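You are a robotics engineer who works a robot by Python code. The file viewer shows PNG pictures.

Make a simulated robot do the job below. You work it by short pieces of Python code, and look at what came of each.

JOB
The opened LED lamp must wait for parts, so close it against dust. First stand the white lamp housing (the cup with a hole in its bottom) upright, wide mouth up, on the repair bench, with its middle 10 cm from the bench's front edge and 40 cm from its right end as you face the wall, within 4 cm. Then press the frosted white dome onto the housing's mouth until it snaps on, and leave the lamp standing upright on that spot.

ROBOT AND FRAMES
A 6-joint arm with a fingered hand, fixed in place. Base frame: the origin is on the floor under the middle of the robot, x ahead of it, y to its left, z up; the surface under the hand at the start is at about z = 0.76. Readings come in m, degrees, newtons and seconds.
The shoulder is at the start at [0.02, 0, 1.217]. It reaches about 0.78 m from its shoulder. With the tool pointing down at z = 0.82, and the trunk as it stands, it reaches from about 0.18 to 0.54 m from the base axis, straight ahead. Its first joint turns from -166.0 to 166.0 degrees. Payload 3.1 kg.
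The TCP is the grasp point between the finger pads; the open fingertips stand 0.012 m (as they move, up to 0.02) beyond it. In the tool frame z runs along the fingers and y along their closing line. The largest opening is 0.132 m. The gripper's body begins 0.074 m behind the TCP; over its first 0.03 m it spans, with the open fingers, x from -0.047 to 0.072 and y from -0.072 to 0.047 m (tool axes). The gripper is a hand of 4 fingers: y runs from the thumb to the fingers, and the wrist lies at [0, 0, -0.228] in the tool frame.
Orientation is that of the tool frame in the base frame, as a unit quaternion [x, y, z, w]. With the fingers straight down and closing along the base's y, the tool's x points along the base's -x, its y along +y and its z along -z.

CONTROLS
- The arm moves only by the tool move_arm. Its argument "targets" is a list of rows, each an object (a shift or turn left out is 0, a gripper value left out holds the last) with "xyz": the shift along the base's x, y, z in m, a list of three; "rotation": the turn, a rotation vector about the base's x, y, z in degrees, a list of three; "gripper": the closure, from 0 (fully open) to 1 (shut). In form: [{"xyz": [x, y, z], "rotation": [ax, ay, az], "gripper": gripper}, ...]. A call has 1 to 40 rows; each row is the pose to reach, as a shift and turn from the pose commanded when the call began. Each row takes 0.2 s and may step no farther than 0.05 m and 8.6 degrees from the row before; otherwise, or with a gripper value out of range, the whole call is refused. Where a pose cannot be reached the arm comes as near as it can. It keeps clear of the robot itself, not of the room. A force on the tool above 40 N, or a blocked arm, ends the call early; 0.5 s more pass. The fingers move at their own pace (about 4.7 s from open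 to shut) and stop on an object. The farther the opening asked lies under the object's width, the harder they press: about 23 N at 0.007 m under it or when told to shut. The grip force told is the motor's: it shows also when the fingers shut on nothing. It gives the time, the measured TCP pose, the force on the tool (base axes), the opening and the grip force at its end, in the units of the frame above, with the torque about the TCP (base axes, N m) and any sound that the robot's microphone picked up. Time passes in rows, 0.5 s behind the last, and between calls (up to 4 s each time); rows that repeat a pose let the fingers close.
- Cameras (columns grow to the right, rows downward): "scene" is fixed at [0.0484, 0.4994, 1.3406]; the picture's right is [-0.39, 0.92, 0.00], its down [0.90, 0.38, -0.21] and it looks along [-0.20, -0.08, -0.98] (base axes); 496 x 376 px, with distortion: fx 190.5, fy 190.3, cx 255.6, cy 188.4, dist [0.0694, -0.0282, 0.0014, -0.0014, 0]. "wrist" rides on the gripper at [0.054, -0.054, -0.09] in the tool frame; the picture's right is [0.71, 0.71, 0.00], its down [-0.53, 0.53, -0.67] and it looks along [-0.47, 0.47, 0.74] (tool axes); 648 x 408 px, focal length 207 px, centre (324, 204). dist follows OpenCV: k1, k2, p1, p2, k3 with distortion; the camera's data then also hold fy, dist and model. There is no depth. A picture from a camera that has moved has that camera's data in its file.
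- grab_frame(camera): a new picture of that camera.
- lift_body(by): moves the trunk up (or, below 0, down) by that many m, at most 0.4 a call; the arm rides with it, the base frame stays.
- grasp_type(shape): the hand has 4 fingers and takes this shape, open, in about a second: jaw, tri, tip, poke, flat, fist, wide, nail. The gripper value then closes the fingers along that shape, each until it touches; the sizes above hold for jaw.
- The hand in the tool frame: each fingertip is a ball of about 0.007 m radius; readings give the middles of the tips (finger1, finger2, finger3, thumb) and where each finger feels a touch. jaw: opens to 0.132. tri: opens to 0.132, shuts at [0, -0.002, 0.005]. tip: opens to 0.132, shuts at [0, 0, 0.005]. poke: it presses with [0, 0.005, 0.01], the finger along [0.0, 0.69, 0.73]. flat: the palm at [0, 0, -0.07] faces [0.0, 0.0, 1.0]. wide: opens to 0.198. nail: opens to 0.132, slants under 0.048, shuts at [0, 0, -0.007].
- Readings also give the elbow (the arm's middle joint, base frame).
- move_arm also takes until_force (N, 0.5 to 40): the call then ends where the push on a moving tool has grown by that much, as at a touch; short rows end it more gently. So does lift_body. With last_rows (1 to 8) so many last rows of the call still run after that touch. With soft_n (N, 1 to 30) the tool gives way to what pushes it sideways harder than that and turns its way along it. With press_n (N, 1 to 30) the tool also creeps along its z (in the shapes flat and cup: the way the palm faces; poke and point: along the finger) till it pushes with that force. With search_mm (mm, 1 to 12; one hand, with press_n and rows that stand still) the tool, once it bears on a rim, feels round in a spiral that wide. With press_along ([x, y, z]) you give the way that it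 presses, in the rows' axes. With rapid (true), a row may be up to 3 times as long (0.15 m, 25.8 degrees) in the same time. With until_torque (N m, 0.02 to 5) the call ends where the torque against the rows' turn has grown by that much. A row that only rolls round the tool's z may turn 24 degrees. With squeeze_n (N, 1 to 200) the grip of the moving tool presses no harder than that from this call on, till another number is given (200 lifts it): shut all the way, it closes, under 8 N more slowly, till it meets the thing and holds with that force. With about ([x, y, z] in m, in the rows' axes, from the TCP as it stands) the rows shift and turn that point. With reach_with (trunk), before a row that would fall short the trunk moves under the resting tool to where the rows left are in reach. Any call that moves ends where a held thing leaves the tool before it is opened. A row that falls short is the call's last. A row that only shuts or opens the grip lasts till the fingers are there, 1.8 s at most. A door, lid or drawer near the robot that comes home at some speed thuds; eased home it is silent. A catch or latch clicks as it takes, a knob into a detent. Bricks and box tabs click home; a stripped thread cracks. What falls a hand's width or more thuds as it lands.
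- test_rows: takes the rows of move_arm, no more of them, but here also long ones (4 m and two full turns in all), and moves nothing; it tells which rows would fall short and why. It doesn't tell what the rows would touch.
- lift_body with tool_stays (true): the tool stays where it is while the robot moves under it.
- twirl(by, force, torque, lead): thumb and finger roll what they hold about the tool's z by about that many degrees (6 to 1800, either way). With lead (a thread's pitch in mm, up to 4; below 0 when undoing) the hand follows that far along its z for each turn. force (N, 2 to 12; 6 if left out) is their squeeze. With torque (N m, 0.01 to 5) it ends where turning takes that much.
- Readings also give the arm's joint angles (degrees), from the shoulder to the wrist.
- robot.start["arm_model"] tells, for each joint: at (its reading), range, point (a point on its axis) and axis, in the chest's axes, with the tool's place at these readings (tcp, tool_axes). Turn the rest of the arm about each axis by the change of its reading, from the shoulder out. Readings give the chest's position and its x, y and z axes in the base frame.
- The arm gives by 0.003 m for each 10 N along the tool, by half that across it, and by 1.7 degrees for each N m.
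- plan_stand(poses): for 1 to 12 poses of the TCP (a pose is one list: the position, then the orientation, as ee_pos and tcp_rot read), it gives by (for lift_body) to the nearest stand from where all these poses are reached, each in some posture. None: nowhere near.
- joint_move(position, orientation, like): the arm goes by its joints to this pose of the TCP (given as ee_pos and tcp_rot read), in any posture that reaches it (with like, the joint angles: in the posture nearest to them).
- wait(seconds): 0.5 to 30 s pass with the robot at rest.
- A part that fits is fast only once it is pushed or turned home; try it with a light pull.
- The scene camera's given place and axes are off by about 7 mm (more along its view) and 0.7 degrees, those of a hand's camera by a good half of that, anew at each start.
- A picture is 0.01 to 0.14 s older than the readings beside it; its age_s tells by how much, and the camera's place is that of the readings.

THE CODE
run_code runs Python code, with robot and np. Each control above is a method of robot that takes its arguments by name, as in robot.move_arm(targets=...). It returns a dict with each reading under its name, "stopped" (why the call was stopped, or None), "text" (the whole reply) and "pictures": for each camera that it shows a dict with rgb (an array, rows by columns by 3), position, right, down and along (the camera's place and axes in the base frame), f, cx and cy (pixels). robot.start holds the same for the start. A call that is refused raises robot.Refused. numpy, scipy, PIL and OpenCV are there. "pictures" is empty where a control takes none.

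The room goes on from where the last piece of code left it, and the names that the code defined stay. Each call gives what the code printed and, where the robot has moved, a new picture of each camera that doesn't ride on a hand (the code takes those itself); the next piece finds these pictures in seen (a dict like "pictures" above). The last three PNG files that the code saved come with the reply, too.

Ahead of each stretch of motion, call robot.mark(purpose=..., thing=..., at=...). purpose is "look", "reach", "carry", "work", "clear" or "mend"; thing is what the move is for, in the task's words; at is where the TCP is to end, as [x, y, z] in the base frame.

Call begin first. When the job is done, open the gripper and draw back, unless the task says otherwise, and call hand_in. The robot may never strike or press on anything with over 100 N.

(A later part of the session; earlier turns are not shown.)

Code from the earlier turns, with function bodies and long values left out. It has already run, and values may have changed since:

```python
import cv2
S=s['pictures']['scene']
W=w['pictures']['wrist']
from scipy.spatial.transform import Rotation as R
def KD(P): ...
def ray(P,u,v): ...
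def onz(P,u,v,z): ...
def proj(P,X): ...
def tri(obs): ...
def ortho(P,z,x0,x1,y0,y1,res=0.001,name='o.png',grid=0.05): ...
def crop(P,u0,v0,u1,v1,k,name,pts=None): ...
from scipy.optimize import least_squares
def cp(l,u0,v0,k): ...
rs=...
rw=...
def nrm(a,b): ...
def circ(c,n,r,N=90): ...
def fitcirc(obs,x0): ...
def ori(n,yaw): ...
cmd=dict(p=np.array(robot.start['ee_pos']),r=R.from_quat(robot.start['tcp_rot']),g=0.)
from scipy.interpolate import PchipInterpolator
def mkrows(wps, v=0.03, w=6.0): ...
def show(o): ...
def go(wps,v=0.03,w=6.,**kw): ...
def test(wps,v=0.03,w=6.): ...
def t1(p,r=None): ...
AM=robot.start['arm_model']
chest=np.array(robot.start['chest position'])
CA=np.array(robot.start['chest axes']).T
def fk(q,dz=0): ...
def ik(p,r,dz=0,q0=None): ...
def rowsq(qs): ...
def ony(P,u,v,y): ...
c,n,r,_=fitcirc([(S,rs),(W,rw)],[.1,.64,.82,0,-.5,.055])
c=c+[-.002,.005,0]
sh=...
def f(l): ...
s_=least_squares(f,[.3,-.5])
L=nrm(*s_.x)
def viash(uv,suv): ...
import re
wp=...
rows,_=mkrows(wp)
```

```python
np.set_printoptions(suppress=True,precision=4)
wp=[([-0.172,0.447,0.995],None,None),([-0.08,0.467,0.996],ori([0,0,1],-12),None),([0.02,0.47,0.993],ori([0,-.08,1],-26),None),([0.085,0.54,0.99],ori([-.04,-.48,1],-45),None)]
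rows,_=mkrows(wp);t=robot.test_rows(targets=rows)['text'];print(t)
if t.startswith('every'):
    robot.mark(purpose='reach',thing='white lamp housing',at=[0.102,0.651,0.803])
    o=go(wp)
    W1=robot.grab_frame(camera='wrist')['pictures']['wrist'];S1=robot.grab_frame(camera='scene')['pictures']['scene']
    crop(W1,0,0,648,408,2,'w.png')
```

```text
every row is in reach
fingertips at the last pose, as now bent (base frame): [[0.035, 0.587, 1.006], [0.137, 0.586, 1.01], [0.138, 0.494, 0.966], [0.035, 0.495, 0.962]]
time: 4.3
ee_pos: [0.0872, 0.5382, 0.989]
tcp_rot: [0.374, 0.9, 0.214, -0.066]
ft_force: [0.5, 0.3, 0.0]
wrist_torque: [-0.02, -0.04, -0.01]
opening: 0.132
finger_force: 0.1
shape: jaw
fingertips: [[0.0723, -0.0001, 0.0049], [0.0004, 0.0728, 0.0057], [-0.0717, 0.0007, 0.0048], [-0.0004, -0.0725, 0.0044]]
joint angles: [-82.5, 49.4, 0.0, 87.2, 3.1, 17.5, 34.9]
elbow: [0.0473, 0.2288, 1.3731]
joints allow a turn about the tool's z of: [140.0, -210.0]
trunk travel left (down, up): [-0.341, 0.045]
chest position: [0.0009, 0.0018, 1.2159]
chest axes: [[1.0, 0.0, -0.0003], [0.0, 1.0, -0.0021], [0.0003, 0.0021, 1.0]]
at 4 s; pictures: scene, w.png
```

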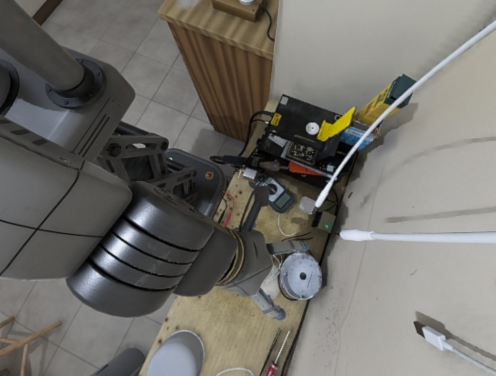

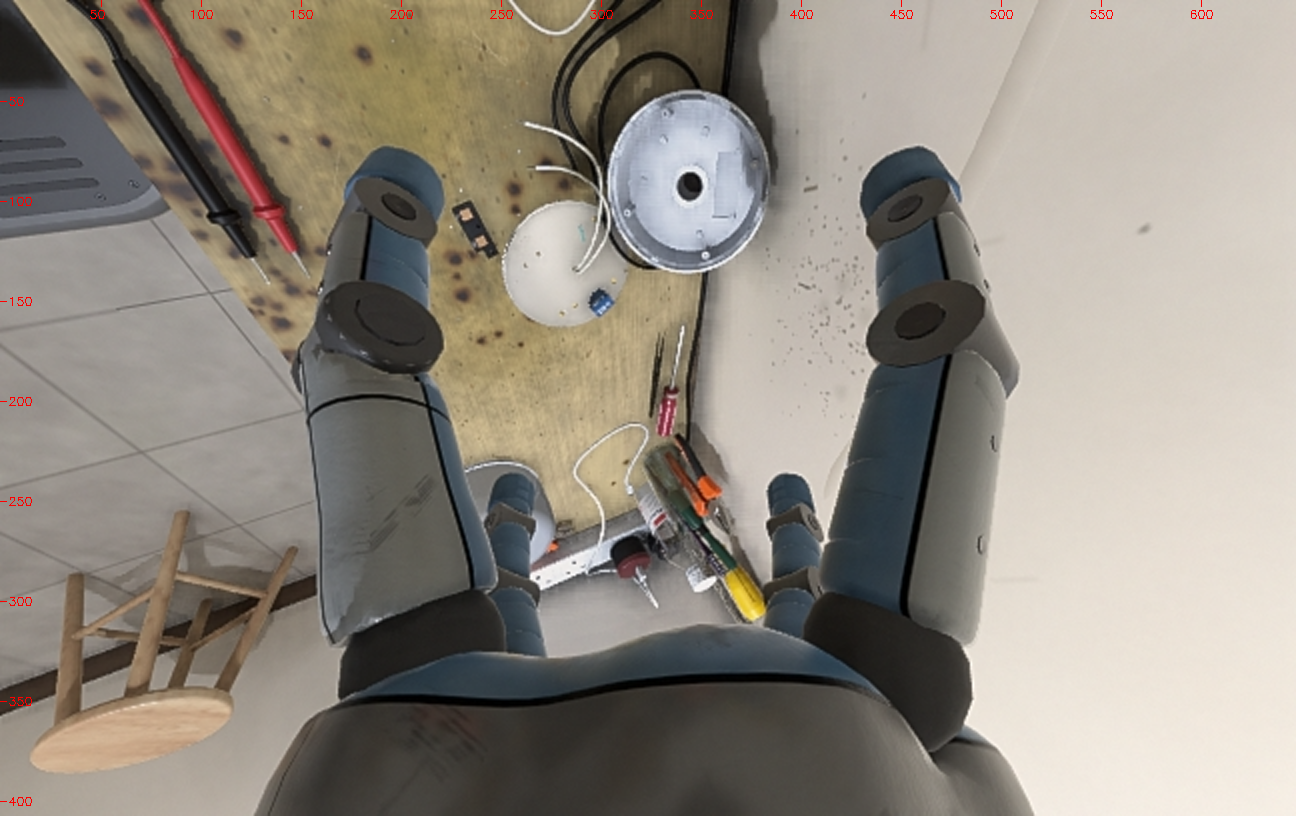

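```python
robot.mark(purpose='reach',thing='white lamp housing',at=[0.102,0.651,0.803])
o=robot.lift_body(by=-0.11);show(o)
cmd['p']=cmd['p']+[0,0,-0.11]
W2=robot.grab_frame(camera='wrist')['pictures']['wrist'];S2=robot.grab_frame(camera='scene')['pictures']['scene']
crop(W2,0,0,648,408,2,'w.png')
crop(W1,210,15,400,175,6,'w1.png')
```

```text
time: 6.2
ee_pos: [0.0868, 0.5387, 0.8805]
tcp_rot: [0.374, 0.9, 0.214, -0.066]
ft_force: [-0.3, -0.5, -0.8]
wrist_torque: [-0.01, 0.0, -0.01]
opening: 0.132
finger_force: 0.0
shape: jaw
fingertips: [[0.0723, -0.0001, 0.0049], [0.0004, 0.0728, 0.0057], [-0.0717, 0.0007, 0.0048], [-0.0004, -0.0725, 0.0044]]
joint angles: [-82.6, 49.3, 0.0, 87.3, 3.0, 17.6, 35.0]
elbow: [0.0503, 0.2255, 1.261]
trunk travel left (down, up): [-0.231, 0.155]
chest position: [0.0005, 0.0023, 1.1052]
chest axes: [[1.0, 0.0, -0.0002], [0.0, 1.0, -0.002], [0.0002, 0.002, 1.0]]
at 6 s; pictures: scene, w.png, w1.png
```

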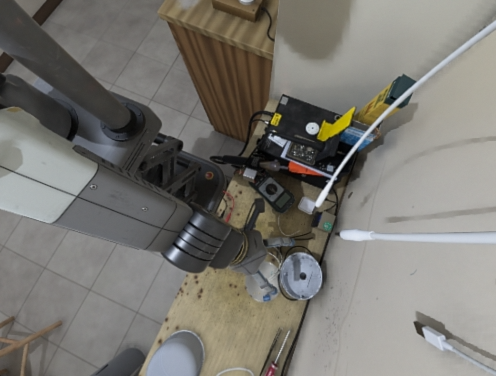

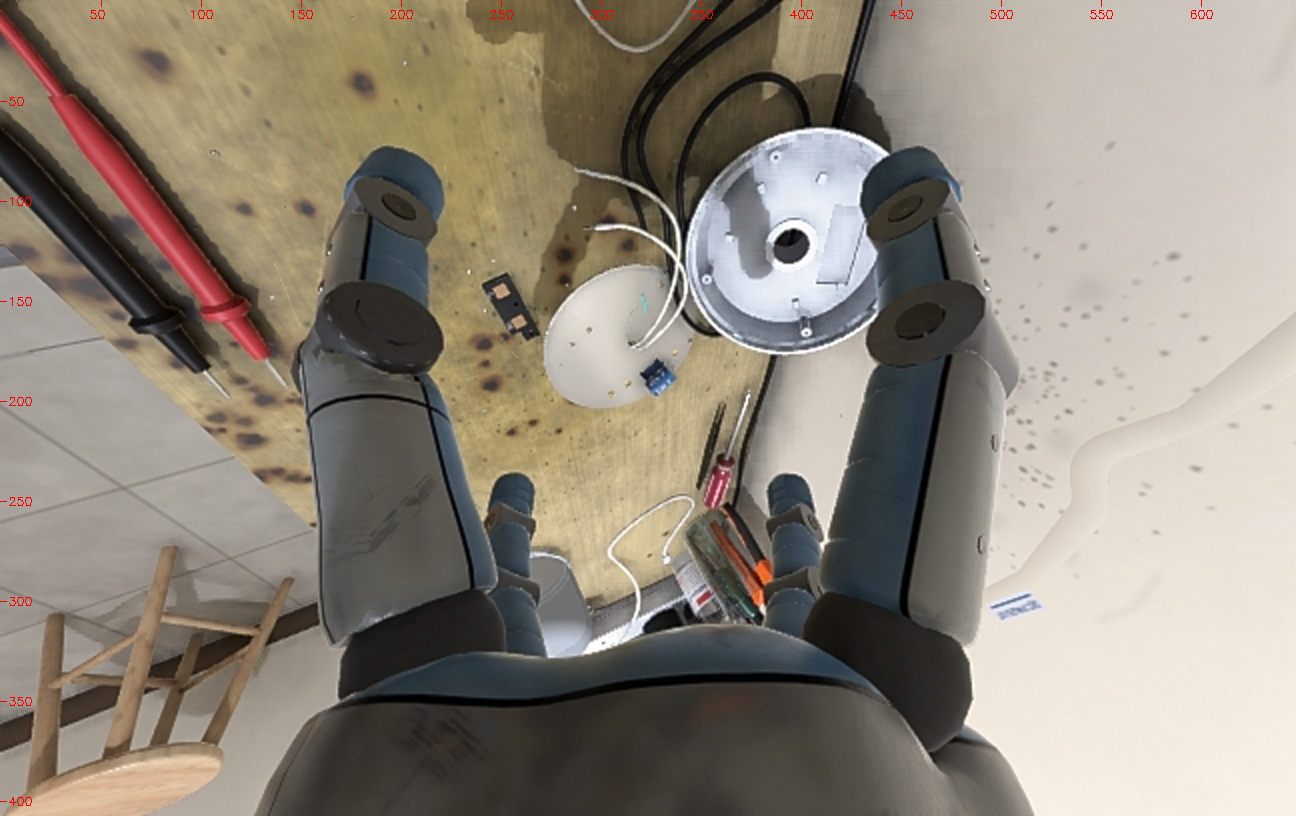

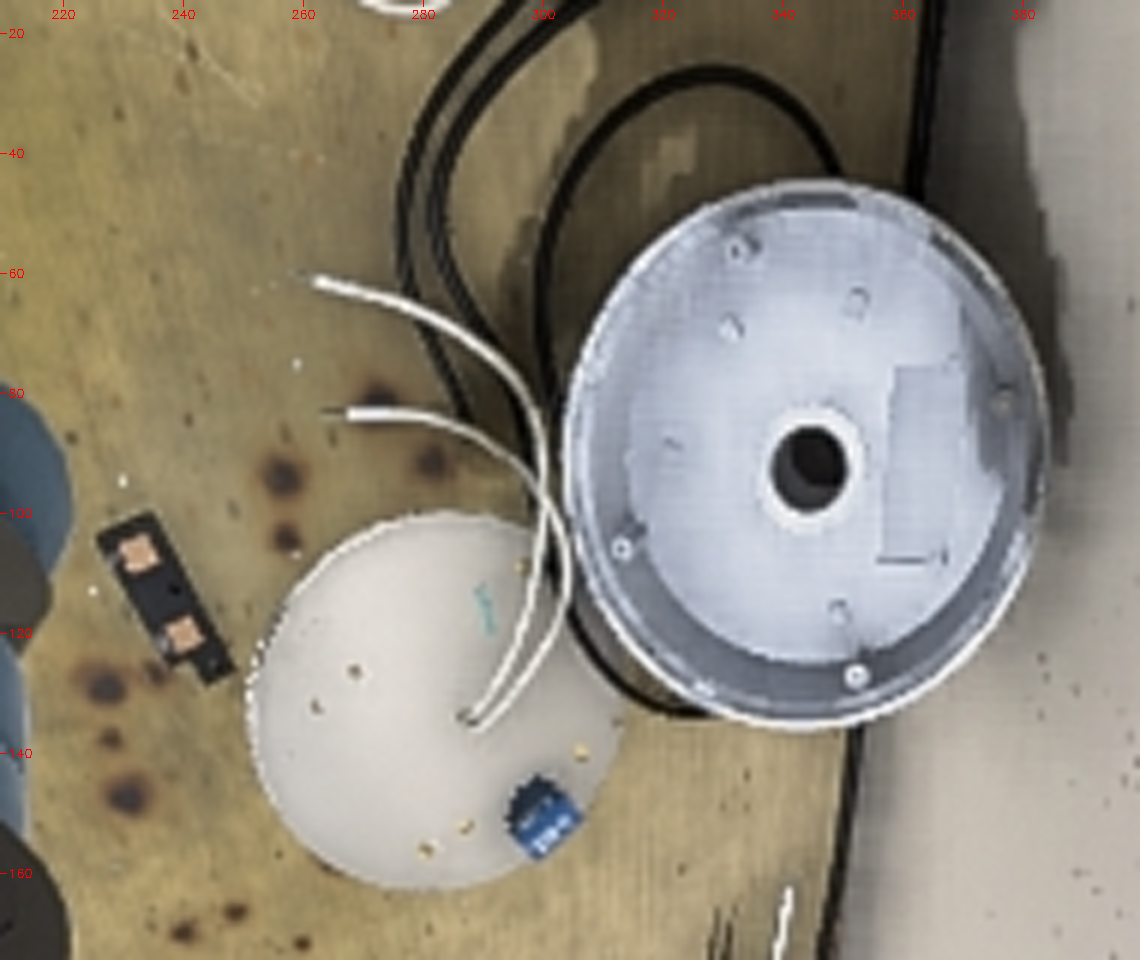

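```python
ortho(W1,0.757,-0.05,0.7,0.33,0.75,res=0.0006,name='o1.png')
ortho(W2,0.757,-0.05,0.7,0.33,0.75,res=0.0006,name='o2.png')
crop(W2,320,30,470,200,6,'w.png')
```

```text
at 6 s; pictures: o1.png, o2.png, w.png
```

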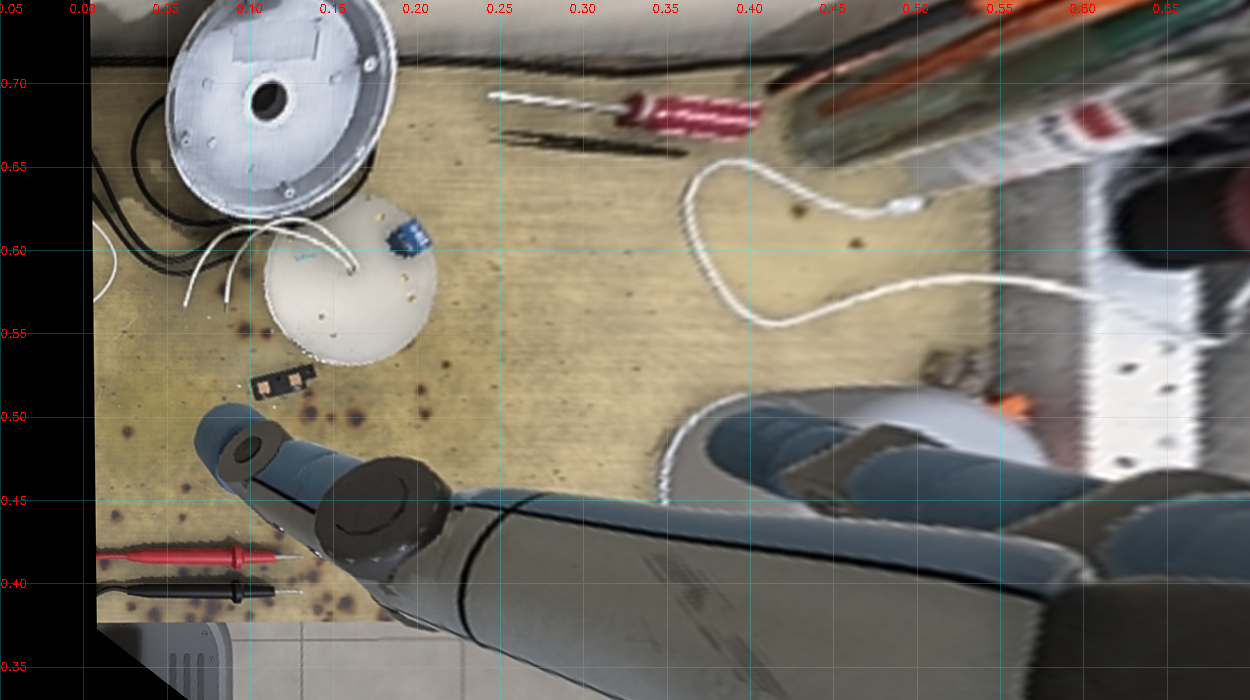

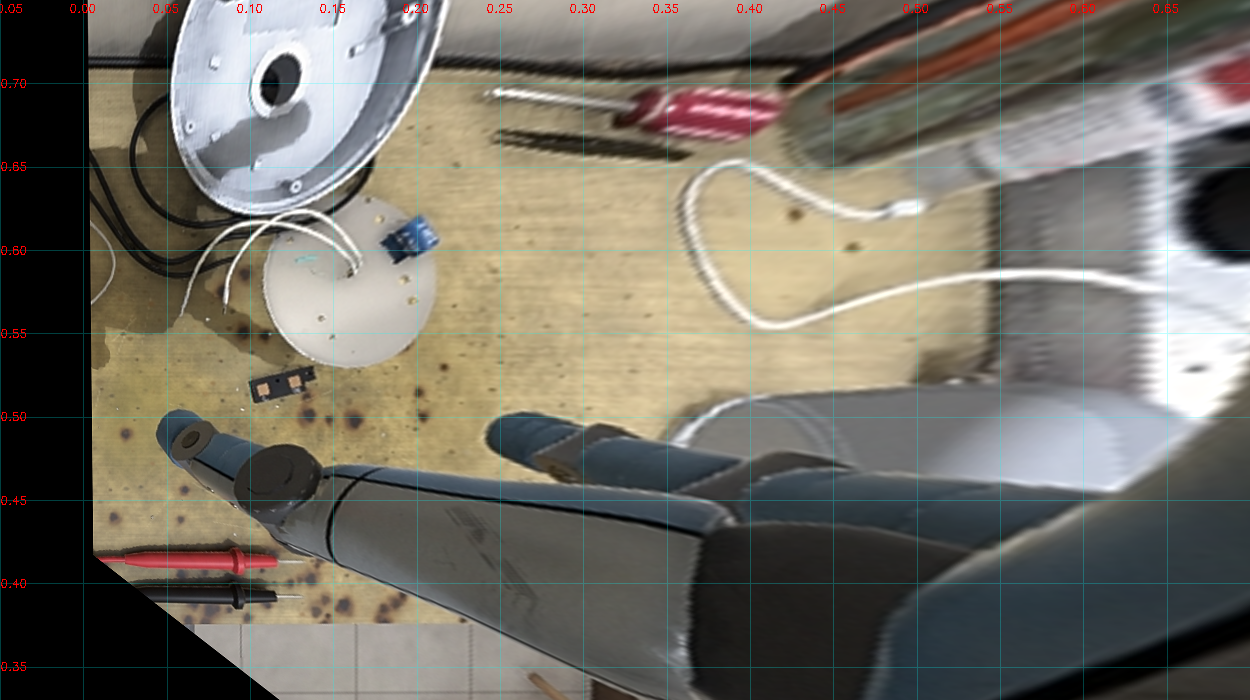

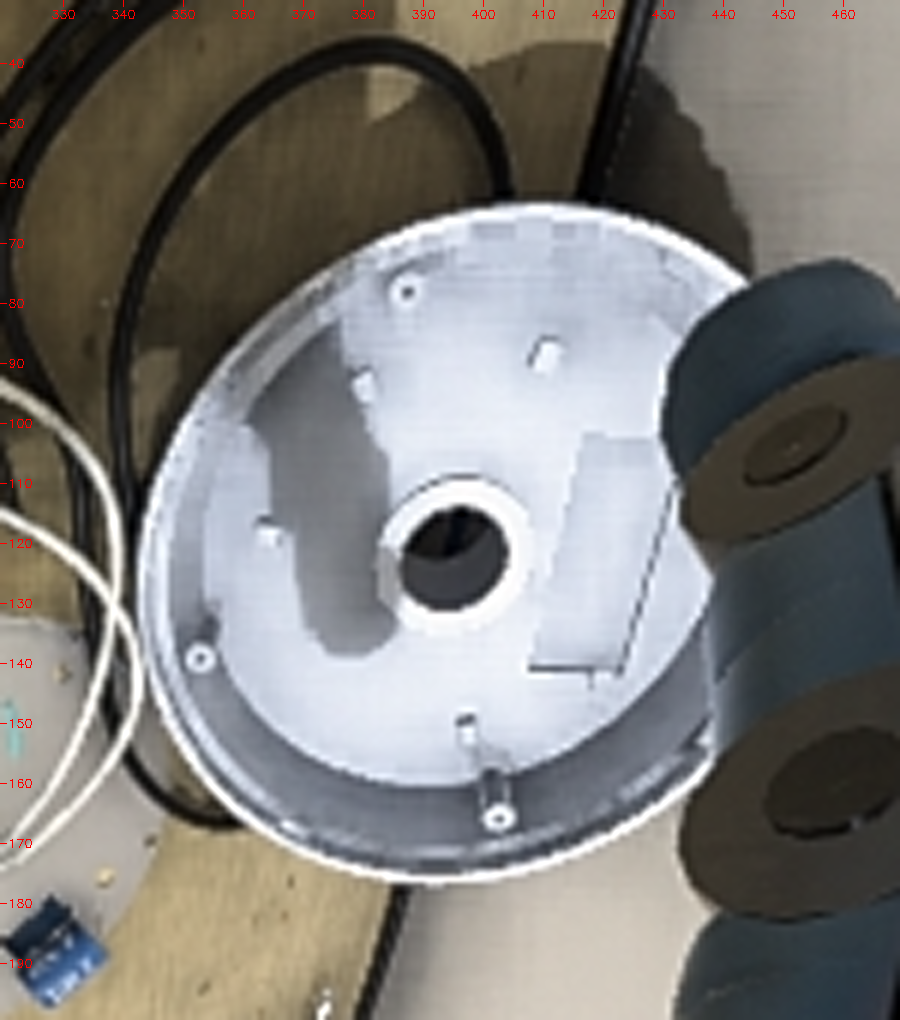

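```python
def patch(P,c,z=0.757,h=0.012,res=0.0005):
    t=np.arange(-h,h+1e-9,res);X,Y=np.meshgrid(c[0]+t,c[1]+t)
    uv=np.nan_to_num(proj(P,np.stack([X,Y,np.full_like(X,z)],-1)),nan=-10).astype(np.float32)
    return cv2.remap(P['rgb'][...,1].astype(np.float32),uv[...,0],uv[...,1],cv2.INTER_CUBIC),X,Y
def spot(P,c,h=0.007):
    c=np.array(c,float)
    for _ in range(4):
        im,X,Y=patch(P,c,h=h);wt=np.clip((np.percentile(im,70)+im.min())/2-im,0,None)
        if wt.sum()<=0: return None,None,0
        c=np.array([(wt*X).sum(),(wt*Y).sum()])/wt.sum()
    return c,proj(P,[*c,0.757]),1-im.min()/np.percentile(im,70)
spots=[(0.0265,0.491),(0.02,0.44),(0.0595,0.4395),(0.062,0.457),(0.097,0.552),(0.1355,0.5025),(0.1635,0.499),(0.205,0.502),(0.2025,0.516),(0.2175,0.5315),(0.158,0.388),(0.429,0.623),(0.464,0.604),(0.0265,0.384)]
views={'W':(W,(0,0)),'W1':(W1,(0,0)),'W2':(W2,(-.001,-.001)),'S':(S,(.005,-.009))}
for sp in spots:
    print(sp,[(k,np.round(spot(P,np.array(sp)+d)[0],4).tolist(),round(float(spot(P,np.array(sp)+d)[2]),2)) for k,(P,d) in views.items() if spot(P,np.array(sp)+d)[0] is not None])
r1=cp([(820,178),(900,192),(970,240),(1025,325),(1050,440),(1035,545),(985,635),(900,707),(800,731),(700,705),(620,632),(574,535),(563,440),(580,350),(640,255),(720,200)],210,15,6)
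r2=cp([(540,201),(640,215),(720,253),(440,215),(340,262),(240,350),(170,460),(138,580),(150,700),(205,795),(300,862),(430,884),(560,862),(670,803)],320,30,6)
print(fitcirc([(W1,r1),(W2,r2)],[.1,.64,.82,0,-.5,.055]))
print(fitcirc([(W1,r1),(W2,r2),(W,rw)],[.1,.64,.82,0,-.5,.055]))
print(tri([(W1,*cp([(810,468)],210,15,6)[0]),(W2,*cp([(455,558)],320,30,6)[0]),(W,*cp([(573,468)],250,215,9)[0])]))
```

```text
(0.0265, 0.491) [('W', [0.0392, 0.4781], 0.18), ('W1', [0.0262, 0.491], 0.53), ('W2', [0.0251, 0.4898], 0.5), ('S', [0.032, 0.4815], 0.5)]
(0.02, 0.44) [('W', [0.0201, 0.4403], 0.63), ('W1', [0.0191, 0.4411], 0.49), ('W2', [0.0181, 0.4398], 0.46), ('S', [0.0248, 0.4311], 0.42)]
(0.0595, 0.4395) [('W', [0.0599, 0.4389], 0.57), ('W1', [0.0592, 0.4398], 0.49), ('W2', [0.0582, 0.4385], 0.44), ('S', [0.0644, 0.4297], 0.32)]
(0.062, 0.457) [('W', [0.0623, 0.4568], 0.7), ('W1', [0.0616, 0.4576], 0.54), ('W2', [0.0615, 0.4572], 0.49), ('S', [0.0672, 0.4475], 0.39)]
(0.097, 0.552) [('W', [0.0975, 0.5512], 0.72), ('W1', [0.0968, 0.5524], 0.56), ('W2', [0.0959, 0.551], 0.63), ('S', [0.1032, 0.542], 0.53)]
(0.1355, 0.5025) [('W', [0.1362, 0.5014], 0.69), ('W1', [0.136, 0.5024], 0.49), ('W2', [0.1351, 0.5011], 0.53), ('S', [0.1417, 0.4916], 0.51)]
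(0.1635, 0.499) [('W', [0.1637, 0.4979], 0.65), ('W1', [0.1636, 0.4991], 0.52), ('W2', [0.1626, 0.4977], 0.55), ('S', [0.1695, 0.4884], 0.51)]
(0.205, 0.502) [('W', [0.2197, 0.4844], 1.03), ('W1', [0.2048, 0.5016], 0.62), ('W2', [0.2036, 0.5002], 0.66), ('S', [0.2107, 0.4906], 0.48)]
(0.2025, 0.516) [('W', [0.2023, 0.5146], 0.54), ('W1', [0.2023, 0.5162], 0.62), ('W2', [0.2011, 0.5147], 0.64), ('S', [0.2085, 0.5048], 0.48)]
(0.2175, 0.5315) [('W', [0.2137, 0.5318], 0.38), ('W1', [0.2174, 0.5314], 0.64), ('W2', [0.2162, 0.5299], 0.65), ('S', [0.2237, 0.52], 0.43)]
(0.158, 0.388) [('W', [0.1398, 0.4089], 0.1), ('W1', [0.1572, 0.3882], 0.45), ('W2', [0.1559, 0.387], 0.49), ('S', [0.1624, 0.377], 0.46)]
(0.429, 0.623) [('W', [0.424, 0.6291], 1.04), ('W1', [0.4292, 0.6238], 0.53), ('W2', [0.4271, 0.6217], 0.51)]
(0.464, 0.604) [('W', [0.45, 0.6216], 0.14), ('W1', [0.4633, 0.6039], 0.53), ('W2', [0.4611, 0.6017], 0.44)]
(0.0265, 0.384) [('W', [0.0274, 0.3747], 0.76), ('W1', [0.0335, 0.3973], 0.88), ('S', [0.0336, 0.3764], 0.47)]
(array([0.0978, 0.6577, 0.8052]), array([-0.1621, -0.5733,  0.8032]), np.float64(0.05545164280102937), np.float64(0.0005902377185377561))
(array([0.098 , 0.6562, 0.806 ]), array([-0.1006, -0.6066,  0.7886]), np.float64(0.055435959646351146), np.float64(0.0007816722544778233))
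(array([0.0992, 0.6674, 0.7913]), [0.0012, 0.0007, 0.0016])
at 6 s; pictures: none, as the robot has not moved
```

```python
def corr(P,m,dp=np.zeros(3)):
    A=np.c_[P['right'],P['down'],P['along']];A2=A@R.from_rotvec(m[3:]).as_matrix();Q=dict(P)
    Q.update(position=np.array(P['position'])+A@m[:3]+dp,right=A2[:,0],down=A2[:,1],along=A2[:,2]);return Q
good={'W':[1,2,3,4,5,6,8],'W1':list(range(13)),'W2':[0,1,2,4,5,6,7,8,9,10,11,12],'S':list(range(11))}
obs=[(k,i,spot(views[k][0],np.array(spots[i])+views[k][1])[1]) for k in good for i in good[k]]
rim={'W':rw,'W1':r1,'W2':r2,'S':rs}
hole={'W1':cp([(810,468)],210,15,6)[0],'W2':cp([(455,558)],320,30,6)[0],'W':cp([(573,468)],250,215,9)[0],'S':cp([(657,460)],230,225,9)[0]}
def unpack(x):
    C={k:corr(views[k][0],x[:6],x[12+3*j:15+3*j]) for j,k in enumerate(['W','W1','W2'])};C['S']=corr(S,x[6:12])
    return C,x[21],x[22:25],nrm(*x[25:27]),x[27],x[28],x[29:].reshape(-1,2)
def F(x):
    C,z,c,n,r,h,P=unpack(x);e=[x[:3]/.003,x[3:6]/.005,x[6:9]/.006,x[9:12]/.009,x[12:21]/.001]
    for k,i,uv in obs: e.append((proj(C[k],[*P[i],z])-uv)/.3)
    for k in rim:
        e.append([(np.linalg.norm(o+d*((c-o)@n)/(d@n)-c)-r)/.0006 for o,d in (ray(C[k],*uv) for uv in rim[k])])
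        e.append((proj(C[k],c-n*h)-hole[k])/.5)
    return np.concatenate(e)
x0=np.r_[np.zeros(21),.757,.098,.656,.806,-.13,-.75,.0555,.02,np.array(spots[:13]).ravel()]
sol=least_squares(F,x0,x_scale=.001);C,zb,hc,hn,hr,hh,Pts=unpack(sol.x);MW=sol.x[:6];MS=sol.x[6:12]
sd=np.sqrt(np.diag(np.linalg.inv(sol.jac.T@sol.jac)))
print(np.sqrt(np.mean(sol.fun**2)),MW,MS,sol.x[12:21]);print(zb,hc,hn,hr,hh,sd[:29])
print('front',[onz(C['W1'],*proj(W1,[x,.3765,.757]),zb) for x in(.05,.15)],'wall',[onz(C['W2'],*proj(W2,[x,.7165,.757]),zb) for x in(.02,.22)])
ortho(C['W'],zb,0.3,0.8,0.3,0.5,res=0.0005)
crop(C['W2'],320,30,470,200,6,'w.png',np.r_[circ(hc,hn,hr),circ(hc-hn*hh,hn,0.048)])
crop(C['W'],115,255,165,310,16,'w1.png',np.array([[x,0.3765,zb] for x in (.5,.55,.6,.65,.7)]))
```

```text
0.7002530160044533 [-0.0001  0.0002  0.0002 -0.004  -0.0015 -0.0008] [ 0.0064 -0.0024  0.0017 -0.0013  0.0055 -0.0068] [ 0.0001 -0.0001 -0.0003 -0.0006 -0.0006 -0.0002  0.0007  0.0006  0.0005]
0.7598790603131714 [0.0981 0.6542 0.8087] [-0.1062 -0.5984  0.7941] 0.0549392514237106 0.020745975684871087 [0.002  0.0018 0.0026 0.0024 0.0032 0.0039 0.0037 0.0036 0.0032 0.006
 0.006  0.0045 0.001  0.0009 0.0009 0.0007 0.0007 0.0007 0.0007 0.0007
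 0.0008 0.0031 0.0023 0.0026 0.003  0.01   0.0127 0.0004 0.0012]
front [array([0.0501, 0.3763, 0.7599]), array([0.1494, 0.376 , 0.7599])] wall [array([0.0219, 0.7138, 0.7599]), array([0.2201, 0.7141, 0.7599])]
at 6 s; pictures: o.png, w.png, w1.png
```

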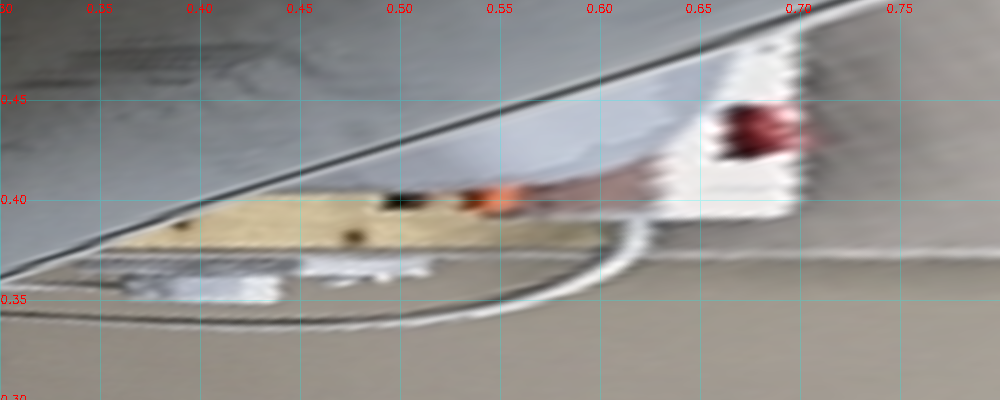

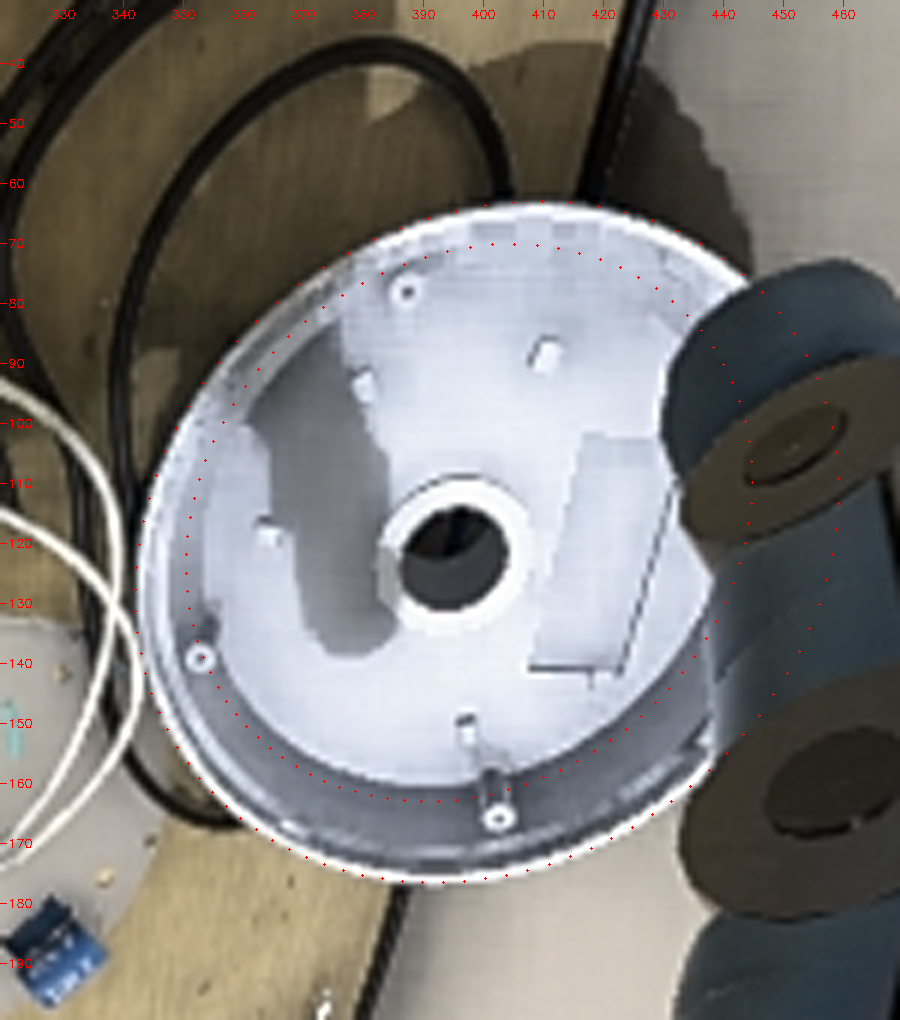

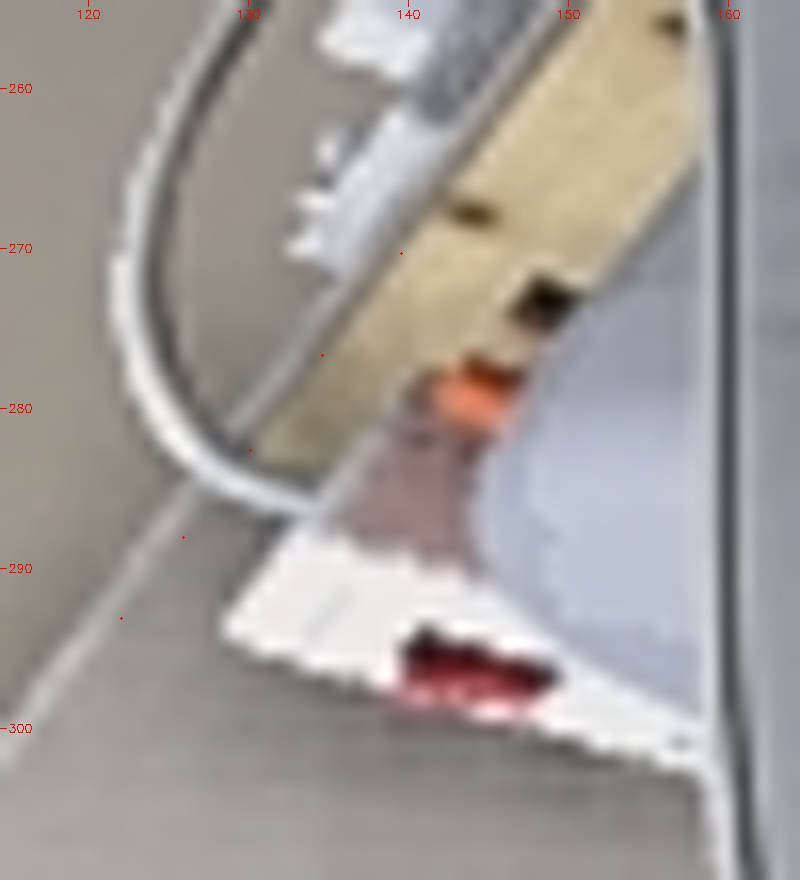

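```python
RG=ori(hn,-49)
pre=hc+hn*0.04
test([(pre,RG,0.08),(hc,None,None)])
robot.mark(purpose='reach',thing='white lamp housing',at=[float(x) for x in hc])
o=go([(pre,RG,0.08)],v=0.02,w=4)
def wr(): return corr(robot.grab_frame(camera='wrist')['pictures']['wrist'],MW)
def sc(): return corr(robot.grab_frame(camera='scene')['pictures']['scene'],MS)
W3=wr();S3=sc()
crop(W3,0,0,648,408,2,'w.png',circ(hc,hn,hr))
def tips(o): return np.array(o['ee_pos'])+R.from_quat(o['tcp_rot']).apply(o['fingertips'])
print(hc+RG.apply(o['fingertips']))
crop(S3,230,225,340,325,9,'s.png',tips(o))
```

```text
6 every row is in reach
fingertips at the last pose, as now bent (base frame): [[0.051, 0.701, 0.832], [0.152, 0.691, 0.838], [0.149, 0.611, 0.777], [0.047, 0.619, 0.77]]
time: 7.9
ee_pos: [0.0957, 0.6284, 0.8409]
tcp_rot: [0.392, 0.862, 0.312, -0.08]
ft_force: [-0.4, -0.6, -0.6]
wrist_torque: [0.03, -0.04, 0.0]
opening: 0.1207
finger_force: 0.1
shape: jaw
fingertips: [[0.067, -0.0003, 0.0062], [0.0001, 0.0673, 0.006], [-0.0671, -0.0004, 0.0058], [-0.0001, -0.0671, 0.0049]]
joint angles: [-84.0, 68.2, 0.0, 63.5, -12.6, 11.0, 54.5]
elbow: [0.0467, 0.2648, 1.1753]
joints allow a turn about the tool's z of: [120.0, -230.0]
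trunk travel left (down, up): [-0.231, 0.155]
chest position: [0.0005, 0.0027, 1.1053]
chest axes: [[1.0, 0.0, -0.0003], [0.0, 1.0, -0.0024], [0.0003, 0.0024, 1.0]]
[[0.0531 0.6998 0.8292]
 [0.1476 0.6914 0.8358]
 [0.144  0.6154 0.7783]
 [0.0499 0.6237 0.773 ]]
at 8 s; pictures: scene, w.png, s.png
```

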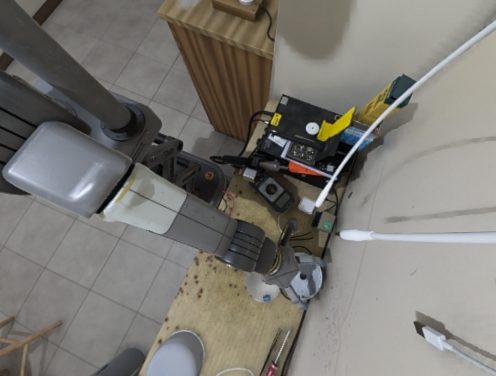

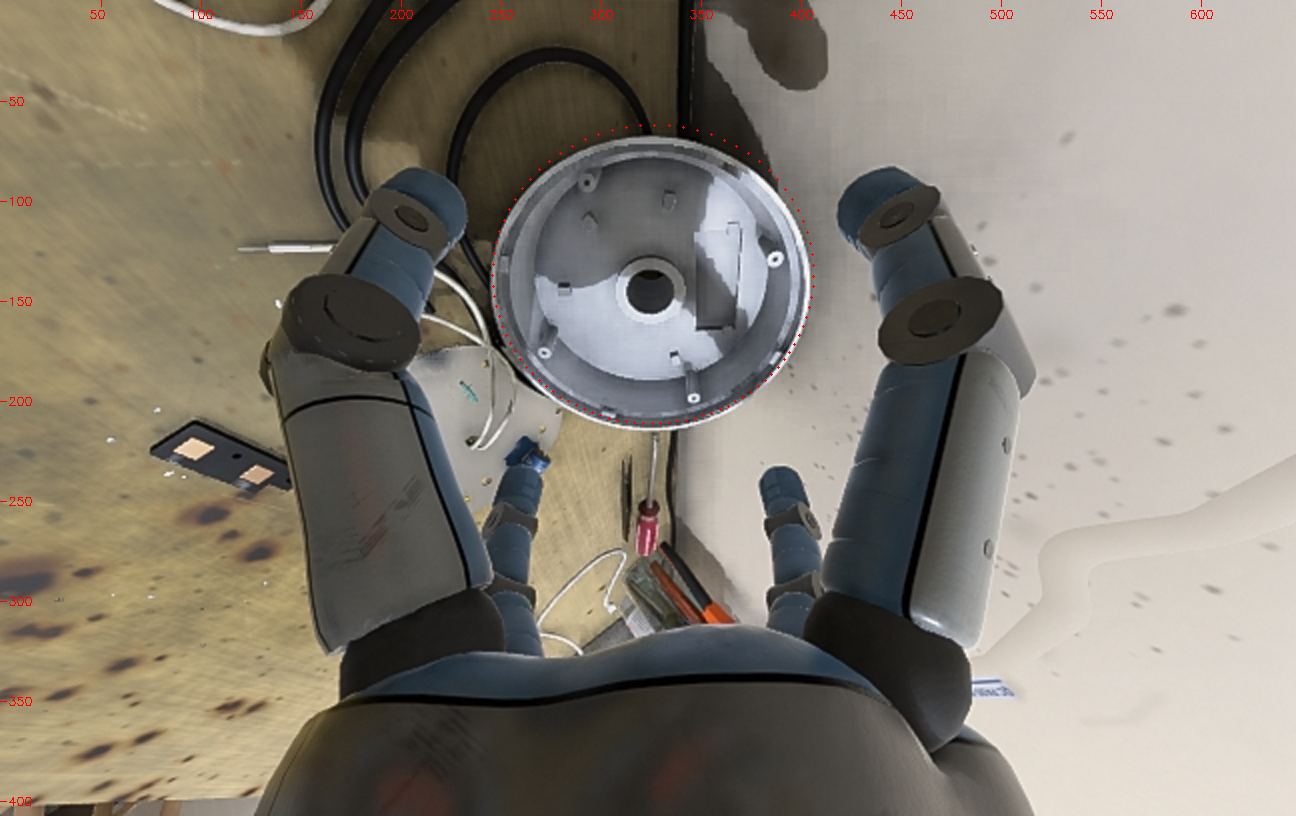

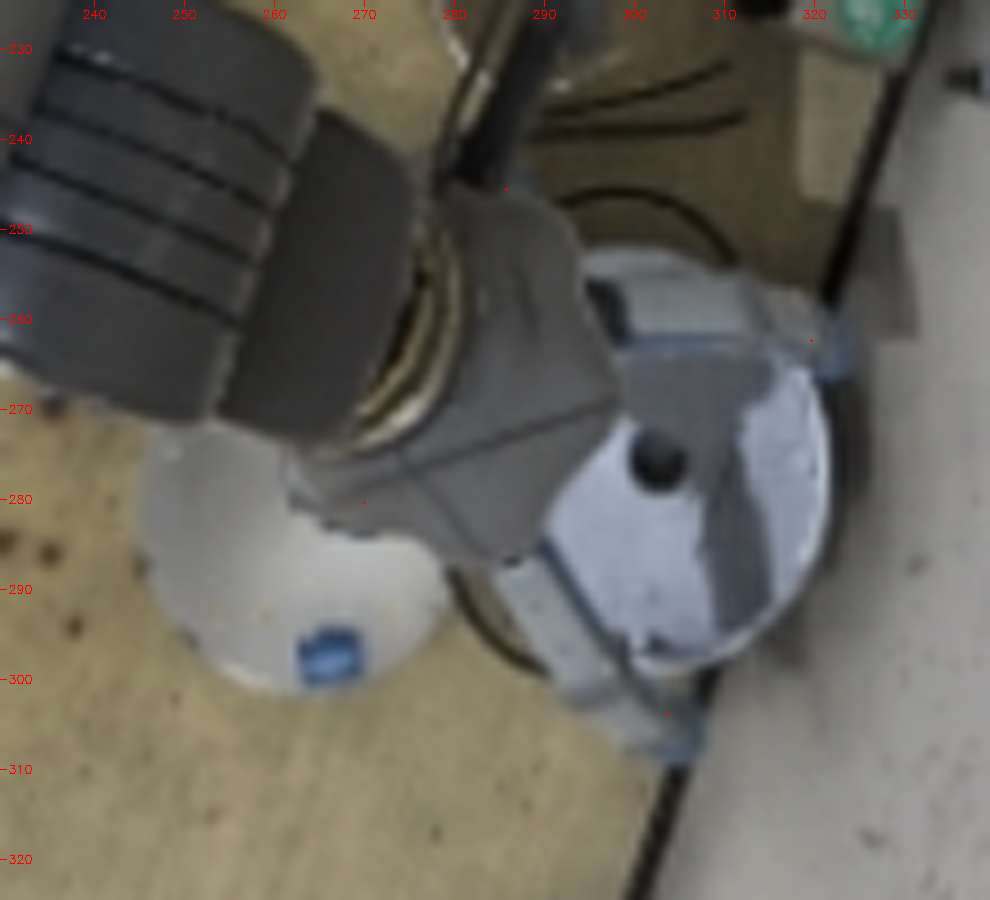

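```python
from scipy.ndimage import map_coordinates,gaussian_filter1d
def edgepts(P,c,n,r,span=8,N=72,thr=12,sign=-1):
    uv=proj(P,circ(c,n,r,N));g=P['rgb'][...,2].astype(float);out=[]
    T=np.roll(uv,-1,0)-np.roll(uv,1,0);m=uv.mean(0)
    for p,t in zip(uv,T):
        d=np.array([t[1],-t[0]]);d/=np.linalg.norm(d);d*=np.sign(d@(p-m))
        s=np.arange(-span,span,.1);v=map_coordinates(g,(p[:,None]+d[:,None]*s)[::-1],order=1)
        gr=sign*gaussian_filter1d(v,5,order=1)*10
        pk=[i for i in range(1,len(s)-1) if gr[i]>=gr[i-1] and gr[i]>gr[i+1] and gr[i]>max(thr,.6*gr.max())]
        if pk: out.append(p+d*s[pk[-1]])
    return np.array(out)
def fitfix(P,pts,c0,n0,r):
    rays=[ray(P,*p) for p in pts]
    def f(p):
        c=p[:3];n=nrm(*p[3:]);return np.r_[[np.linalg.norm(o+d*((c-o)@n)/(d@n)-c)-r for o,d in rays]]
    s=least_squares(f,np.r_[c0,n0[:2]/n0[2]],loss='cauchy',f_scale=.0003,x_scale=[.001]*3+[.02]*2);return s.x[:3],nrm(*s.x[3:]),np.median(abs(s.fun))
e3=edgepts(W3,hc+[.003,0,0],hn,hr,span=5)
c3,n3,er=fitfix(W3,e3,hc+[.003,0,0],hn,0.055);print(len(e3),c3,n3,er)
p3=np.array(W3['position'])-R.from_quat(o['tcp_rot']).apply([.054,-.054,-.09]);print(p3,o['ee_pos'],cmd['p'])
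print('tool frame',R.from_quat(o['tcp_rot']).inv().apply([c3-p3,n3]))
crop(W3,220,50,430,230,5,'w.png',circ(c3,n3,.055))
print('wires',tri([(C['W1'],*cp([(545,497)],210,15,6)[0]),(C['W2'],*cp([(115,608)],320,30,6)[0]),(W3,244,172)]))
print('hole',tri([(C['W1'],*hole['W1']),(C['W2'],*hole['W2']),(W3,325,145.3),(C['W'],*hole['W'])]))
print('wall',onz(W3,346,10,.7585),onz(W3,346,50,.7585),onz(W3,339,220,.7585))
```

```text
70 [0.1004 0.6523 0.8093] [-0.12   -0.6038  0.788 ] 5.886388445990043e-05
[0.0975 0.6278 0.8413] [0.0957, 0.6284, 0.8409] [0.0939 0.6303 0.8405]
tool frame [[ 0.0011 -0.0009  0.0404]
 [ 0.0052 -0.0136 -0.9999]]
wires (array([0.1002, 0.6019, 0.7849]), [0.0006, 0.0007, 0.0004])
hole (array([0.0991, 0.6642, 0.7951]), [0.0008, 0.0005, 0.0013, 0.0006])
wall [0.0298 0.7128 0.7585] [0.0531 0.7142 0.7585] [0.2722 0.7131 0.7585]
at 8 s; pictures: w.png
```

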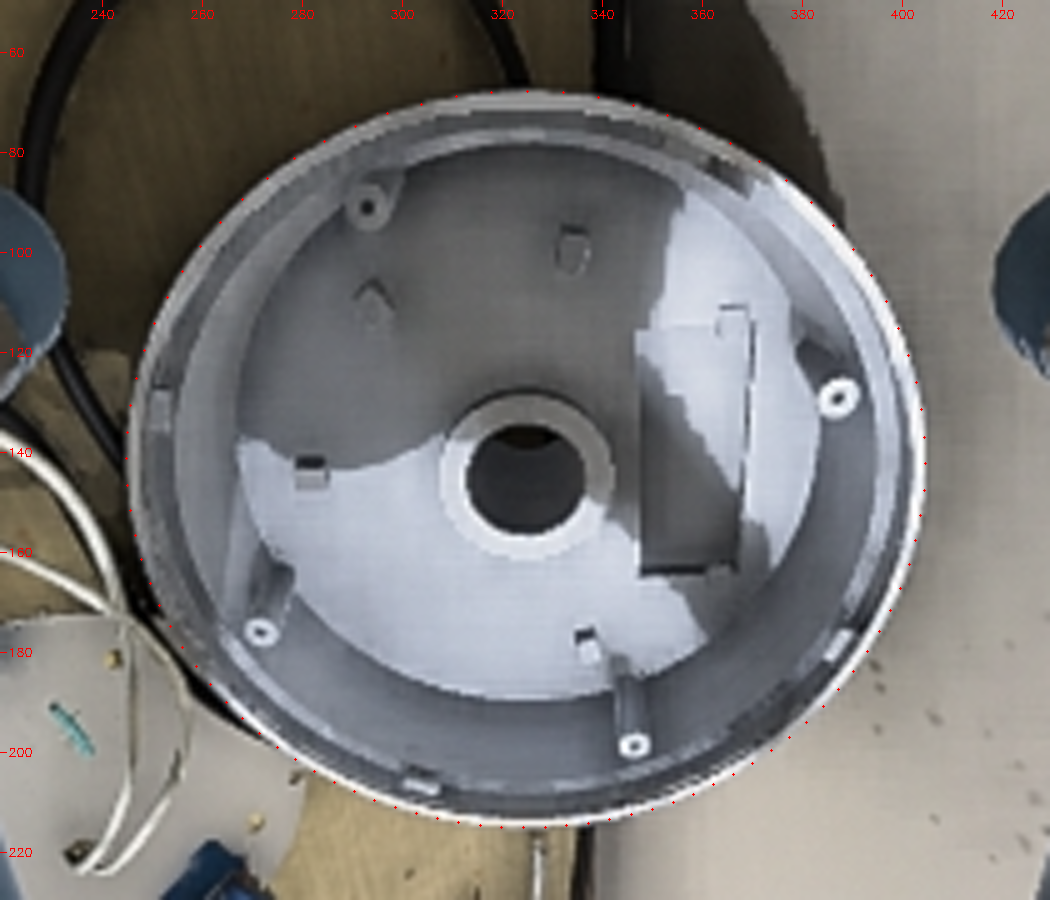

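```python
def dens(l):
    l=np.array(l);return PchipInterpolator(np.arange(len(l)),l)(np.linspace(0,len(l)-1,60))
for a,b in [([(150,640),(188,700),(180,770),(140,840),(100,873)],[(545,497),(560,520),(570,570),(560,620),(520,685),(478,728)]),([(127,650),(130,740),(120,810),(85,865)],[(545,497),(545,540),(535,590),(510,660),(470,720)])]:
    for u in cp(a,220,50,5):
        X,e=min((tri([(W3,*u),(C['W1'],*v)]) for v in dens(cp(b,210,15,6))),key=lambda t:t[1][0])
        print(X,e,'tool',RG.inv().apply(X-c3))
```

```text
[0.1016 0.6026 0.7917] [0.0, 0.0] tool [-0.0387 -0.0322 -0.0157]
[0.1101 0.6035 0.7958] [0.0001, 0.0001] tool [-0.0424 -0.0236 -0.0175]
[0.1014 0.5956 0.8163] [0.0, 0.0] tool [-0.0336 -0.0242 -0.0394]
[0.0872 0.5865 0.8367] [0.0001, 0.0001] tool [-0.0219 -0.0295 -0.0626]
[0.0814 0.582  0.8434] [0.0, 0.0] tool [-0.0182 -0.0327 -0.0712]
[0.0992 0.5989 0.7946] [0.0, 0.0] tool [-0.0384 -0.0344 -0.0205]
[0.0981 0.5925 0.8115] [0.0, 0.0] tool [-0.0351 -0.0304 -0.0378]
[0.0919 0.5868 0.8272] [0.0, 0.0] tool [-0.0285 -0.0303 -0.0543]
[0.0812 0.5815 0.8423] [0.0003, 0.0003] tool [-0.0188 -0.0336 -0.0706]
at 8 s; pictures: none, as the robot has not moved
```

```python
pg=cmd['p']+RG.apply([0.0008,-0.0007,0.042])
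robot.mark(purpose='reach',thing='white lamp housing',at=[float(x) for x in pg])
o=go([(pg,RG,0.08)],v=0.012,until_force=4)
W4=wr();crop(W4,0,0,648,408,2,'w.png',circ(c3,n3,.055));print(tips(o))
```

```text
time: 10.0
ee_pos: [0.0994, 0.654, 0.8066]
tcp_rot: [0.391, 0.862, 0.311, -0.08]
ft_force: [0.5, -0.8, -0.5]
wrist_torque: [0.0, 0.0, -0.03]
opening: 0.1207
finger_force: 0.1
shape: jaw
fingertips: [[0.067, -0.0003, 0.0062], [0.0001, 0.0673, 0.006], [-0.0671, -0.0004, 0.0058], [-0.0001, -0.0671, 0.0049]]
joint angles: [-83.9, 81.3, 0.0, 43.4, -7.6, 17.8, 49.2]
elbow: [0.0518, 0.2756, 1.1148]
joints allow a turn about the tool's z of: [120.0, -220.0]
trunk travel left (down, up): [-0.231, 0.155]
chest position: [0.0005, 0.0028, 1.1053]
chest axes: [[1.0, 0.0, -0.0003], [0.0, 1.0, -0.0024], [0.0003, 0.0024, 1.0]]
[[0.0542 0.6994 0.8271]
 [0.1487 0.6913 0.8338]
 [0.1454 0.6153 0.7762]
 [0.0514 0.6233 0.7709]]
at 10 s; pictures: scene, w.png
```

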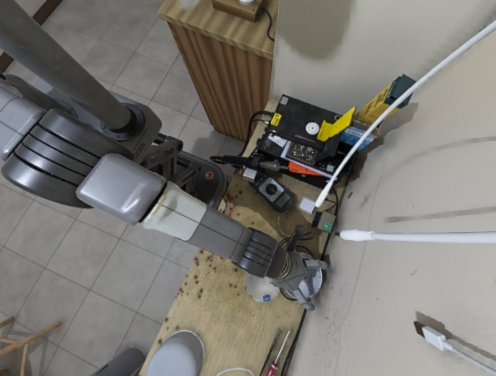

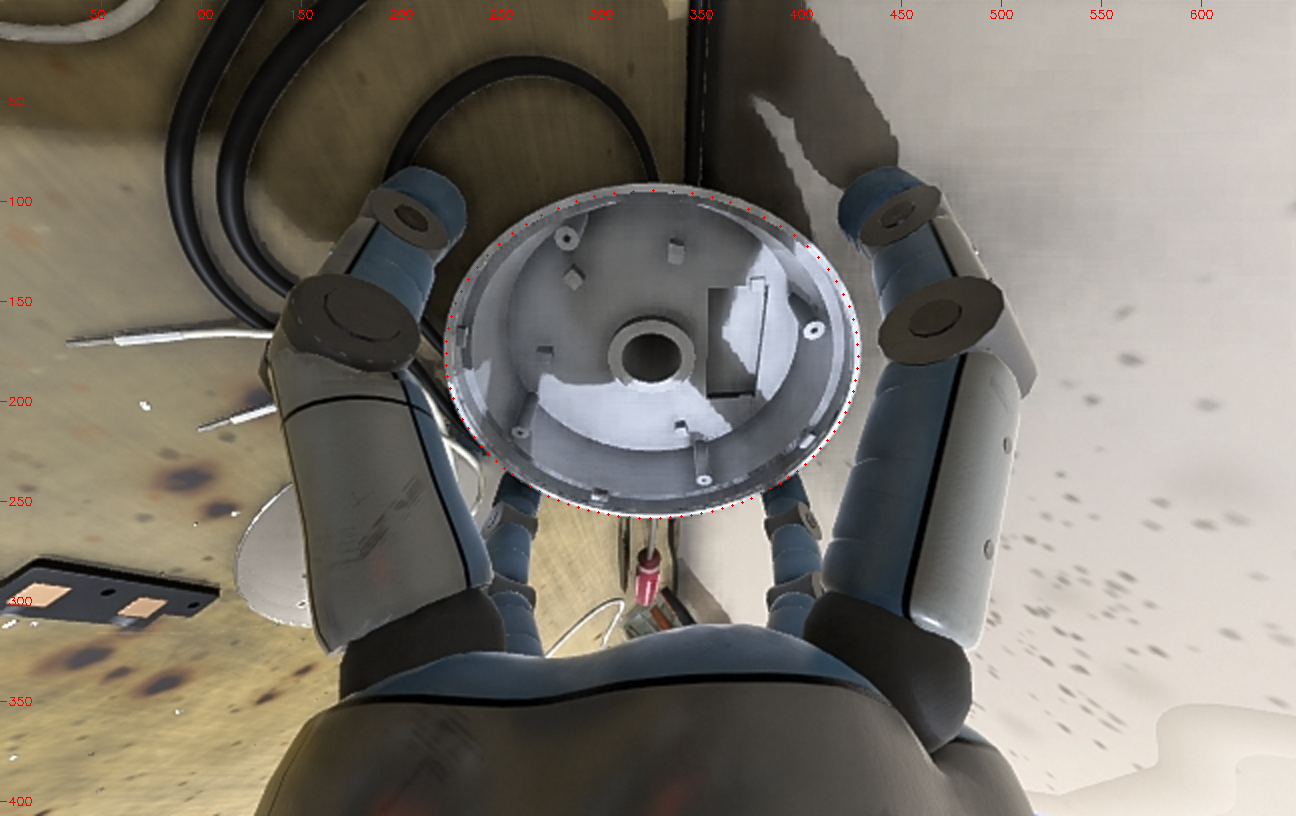

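```python
def grip(g,n=2,**kw):
    o=robot.move_arm(targets=[dict(gripper=g)]*n,**kw);cmd['g']=g;show(o);return o
def toolcam(P):
    # the same picture, with the camera placed in the tool frame
    Q=dict(P);Q.update(TC);return Q
Wr=views['W'][0];Rs=R.from_quat(robot.start['tcp_rot'])
a_=np.array([-.4726,.4726,.7438]);a_/=np.linalg.norm(a_);r_=np.array([1,1,0])/2**.5
print(Rs.inv().apply([Wr['right'],Wr['down'],Wr['along']]))
TC={k:v for k,v in corr(dict(position=np.array([.054,-.054,-.09]),right=r_,down=np.cross(a_,r_),along=a_),MW).items()}
robot.mark(purpose='reach',thing='white lamp housing',at=[float(x) for x in pg])
o=grip(0.3,1,squeeze_n=12)
def inhand(P,c0,r,span=5):
    T=toolcam(P);e=edgepts(T,np.array(c0),np.array([0,0,1.]),r,span=span);return fitfix(T,e,np.array(c0),np.array([0,0,1.]),r)
W5=wr();print(inhand(W4,[0,0,-.002],.055));h5=inhand(W5,[0,0,-.002],.055);print(h5)
crop(toolcam(W5),0,0,648,408,2,'w.png',np.r_[circ(h5[0],h5[1],.055),o['fingertips']])
```

```text
[[ 0.7077  0.7065  0.0002]
 [-0.5249  0.526  -0.6692]
 [-0.4728  0.4735  0.7432]]
time: 11.0
ee_pos: [0.0992, 0.6541, 0.8069]
tcp_rot: [0.391, 0.862, 0.311, -0.08]
ft_force: [-0.5, -0.9, -0.3]
mean force: [-0.03, 0.23, 0.07]
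wrist_torque: [0.03, 0.01, 0.01]
opening: 0.1056
finger_force: 11.9
shape: jaw
fingertips: [[0.0571, -0.0004, 0.0058], [-0.0001, 0.0573, 0.0059], [-0.0565, -0.0002, 0.0061], [-0.0002, -0.0581, 0.006]]
touch: [[0.054, 0.0002, 0.0019], [-0.0001, 0.0532, 0.0011], [-0.054, -0.0002, 0.0024], [0.0007, -0.0541, 0.0014]]
joint angles: [-83.9, 81.3, 0.0, 43.4, -7.6, 17.8, 49.2]
elbow: [0.0518, 0.2756, 1.1148]
joints allow a turn about the tool's z of: [120.0, -220.0]
trunk travel left (down, up): [-0.231, 0.155]
chest position: [0.0005, 0.0028, 1.1053]
chest axes: [[1.0, 0.0, -0.0003], [0.0, 1.0, -0.0024], [0.0003, 0.0024, 1.0]]
(array([ 0.0002,  0.0002, -0.0038]), array([-0.0058,  0.0191,  0.9998]), np.float64(6.735501428073443e-05))
(array([-0.0008,  0.0012, -0.0035]), array([-0.0023,  0.021 ,  0.9998]), np.float64(8.12934580532651e-05))
at 11 s; pictures: scene, w.png
```

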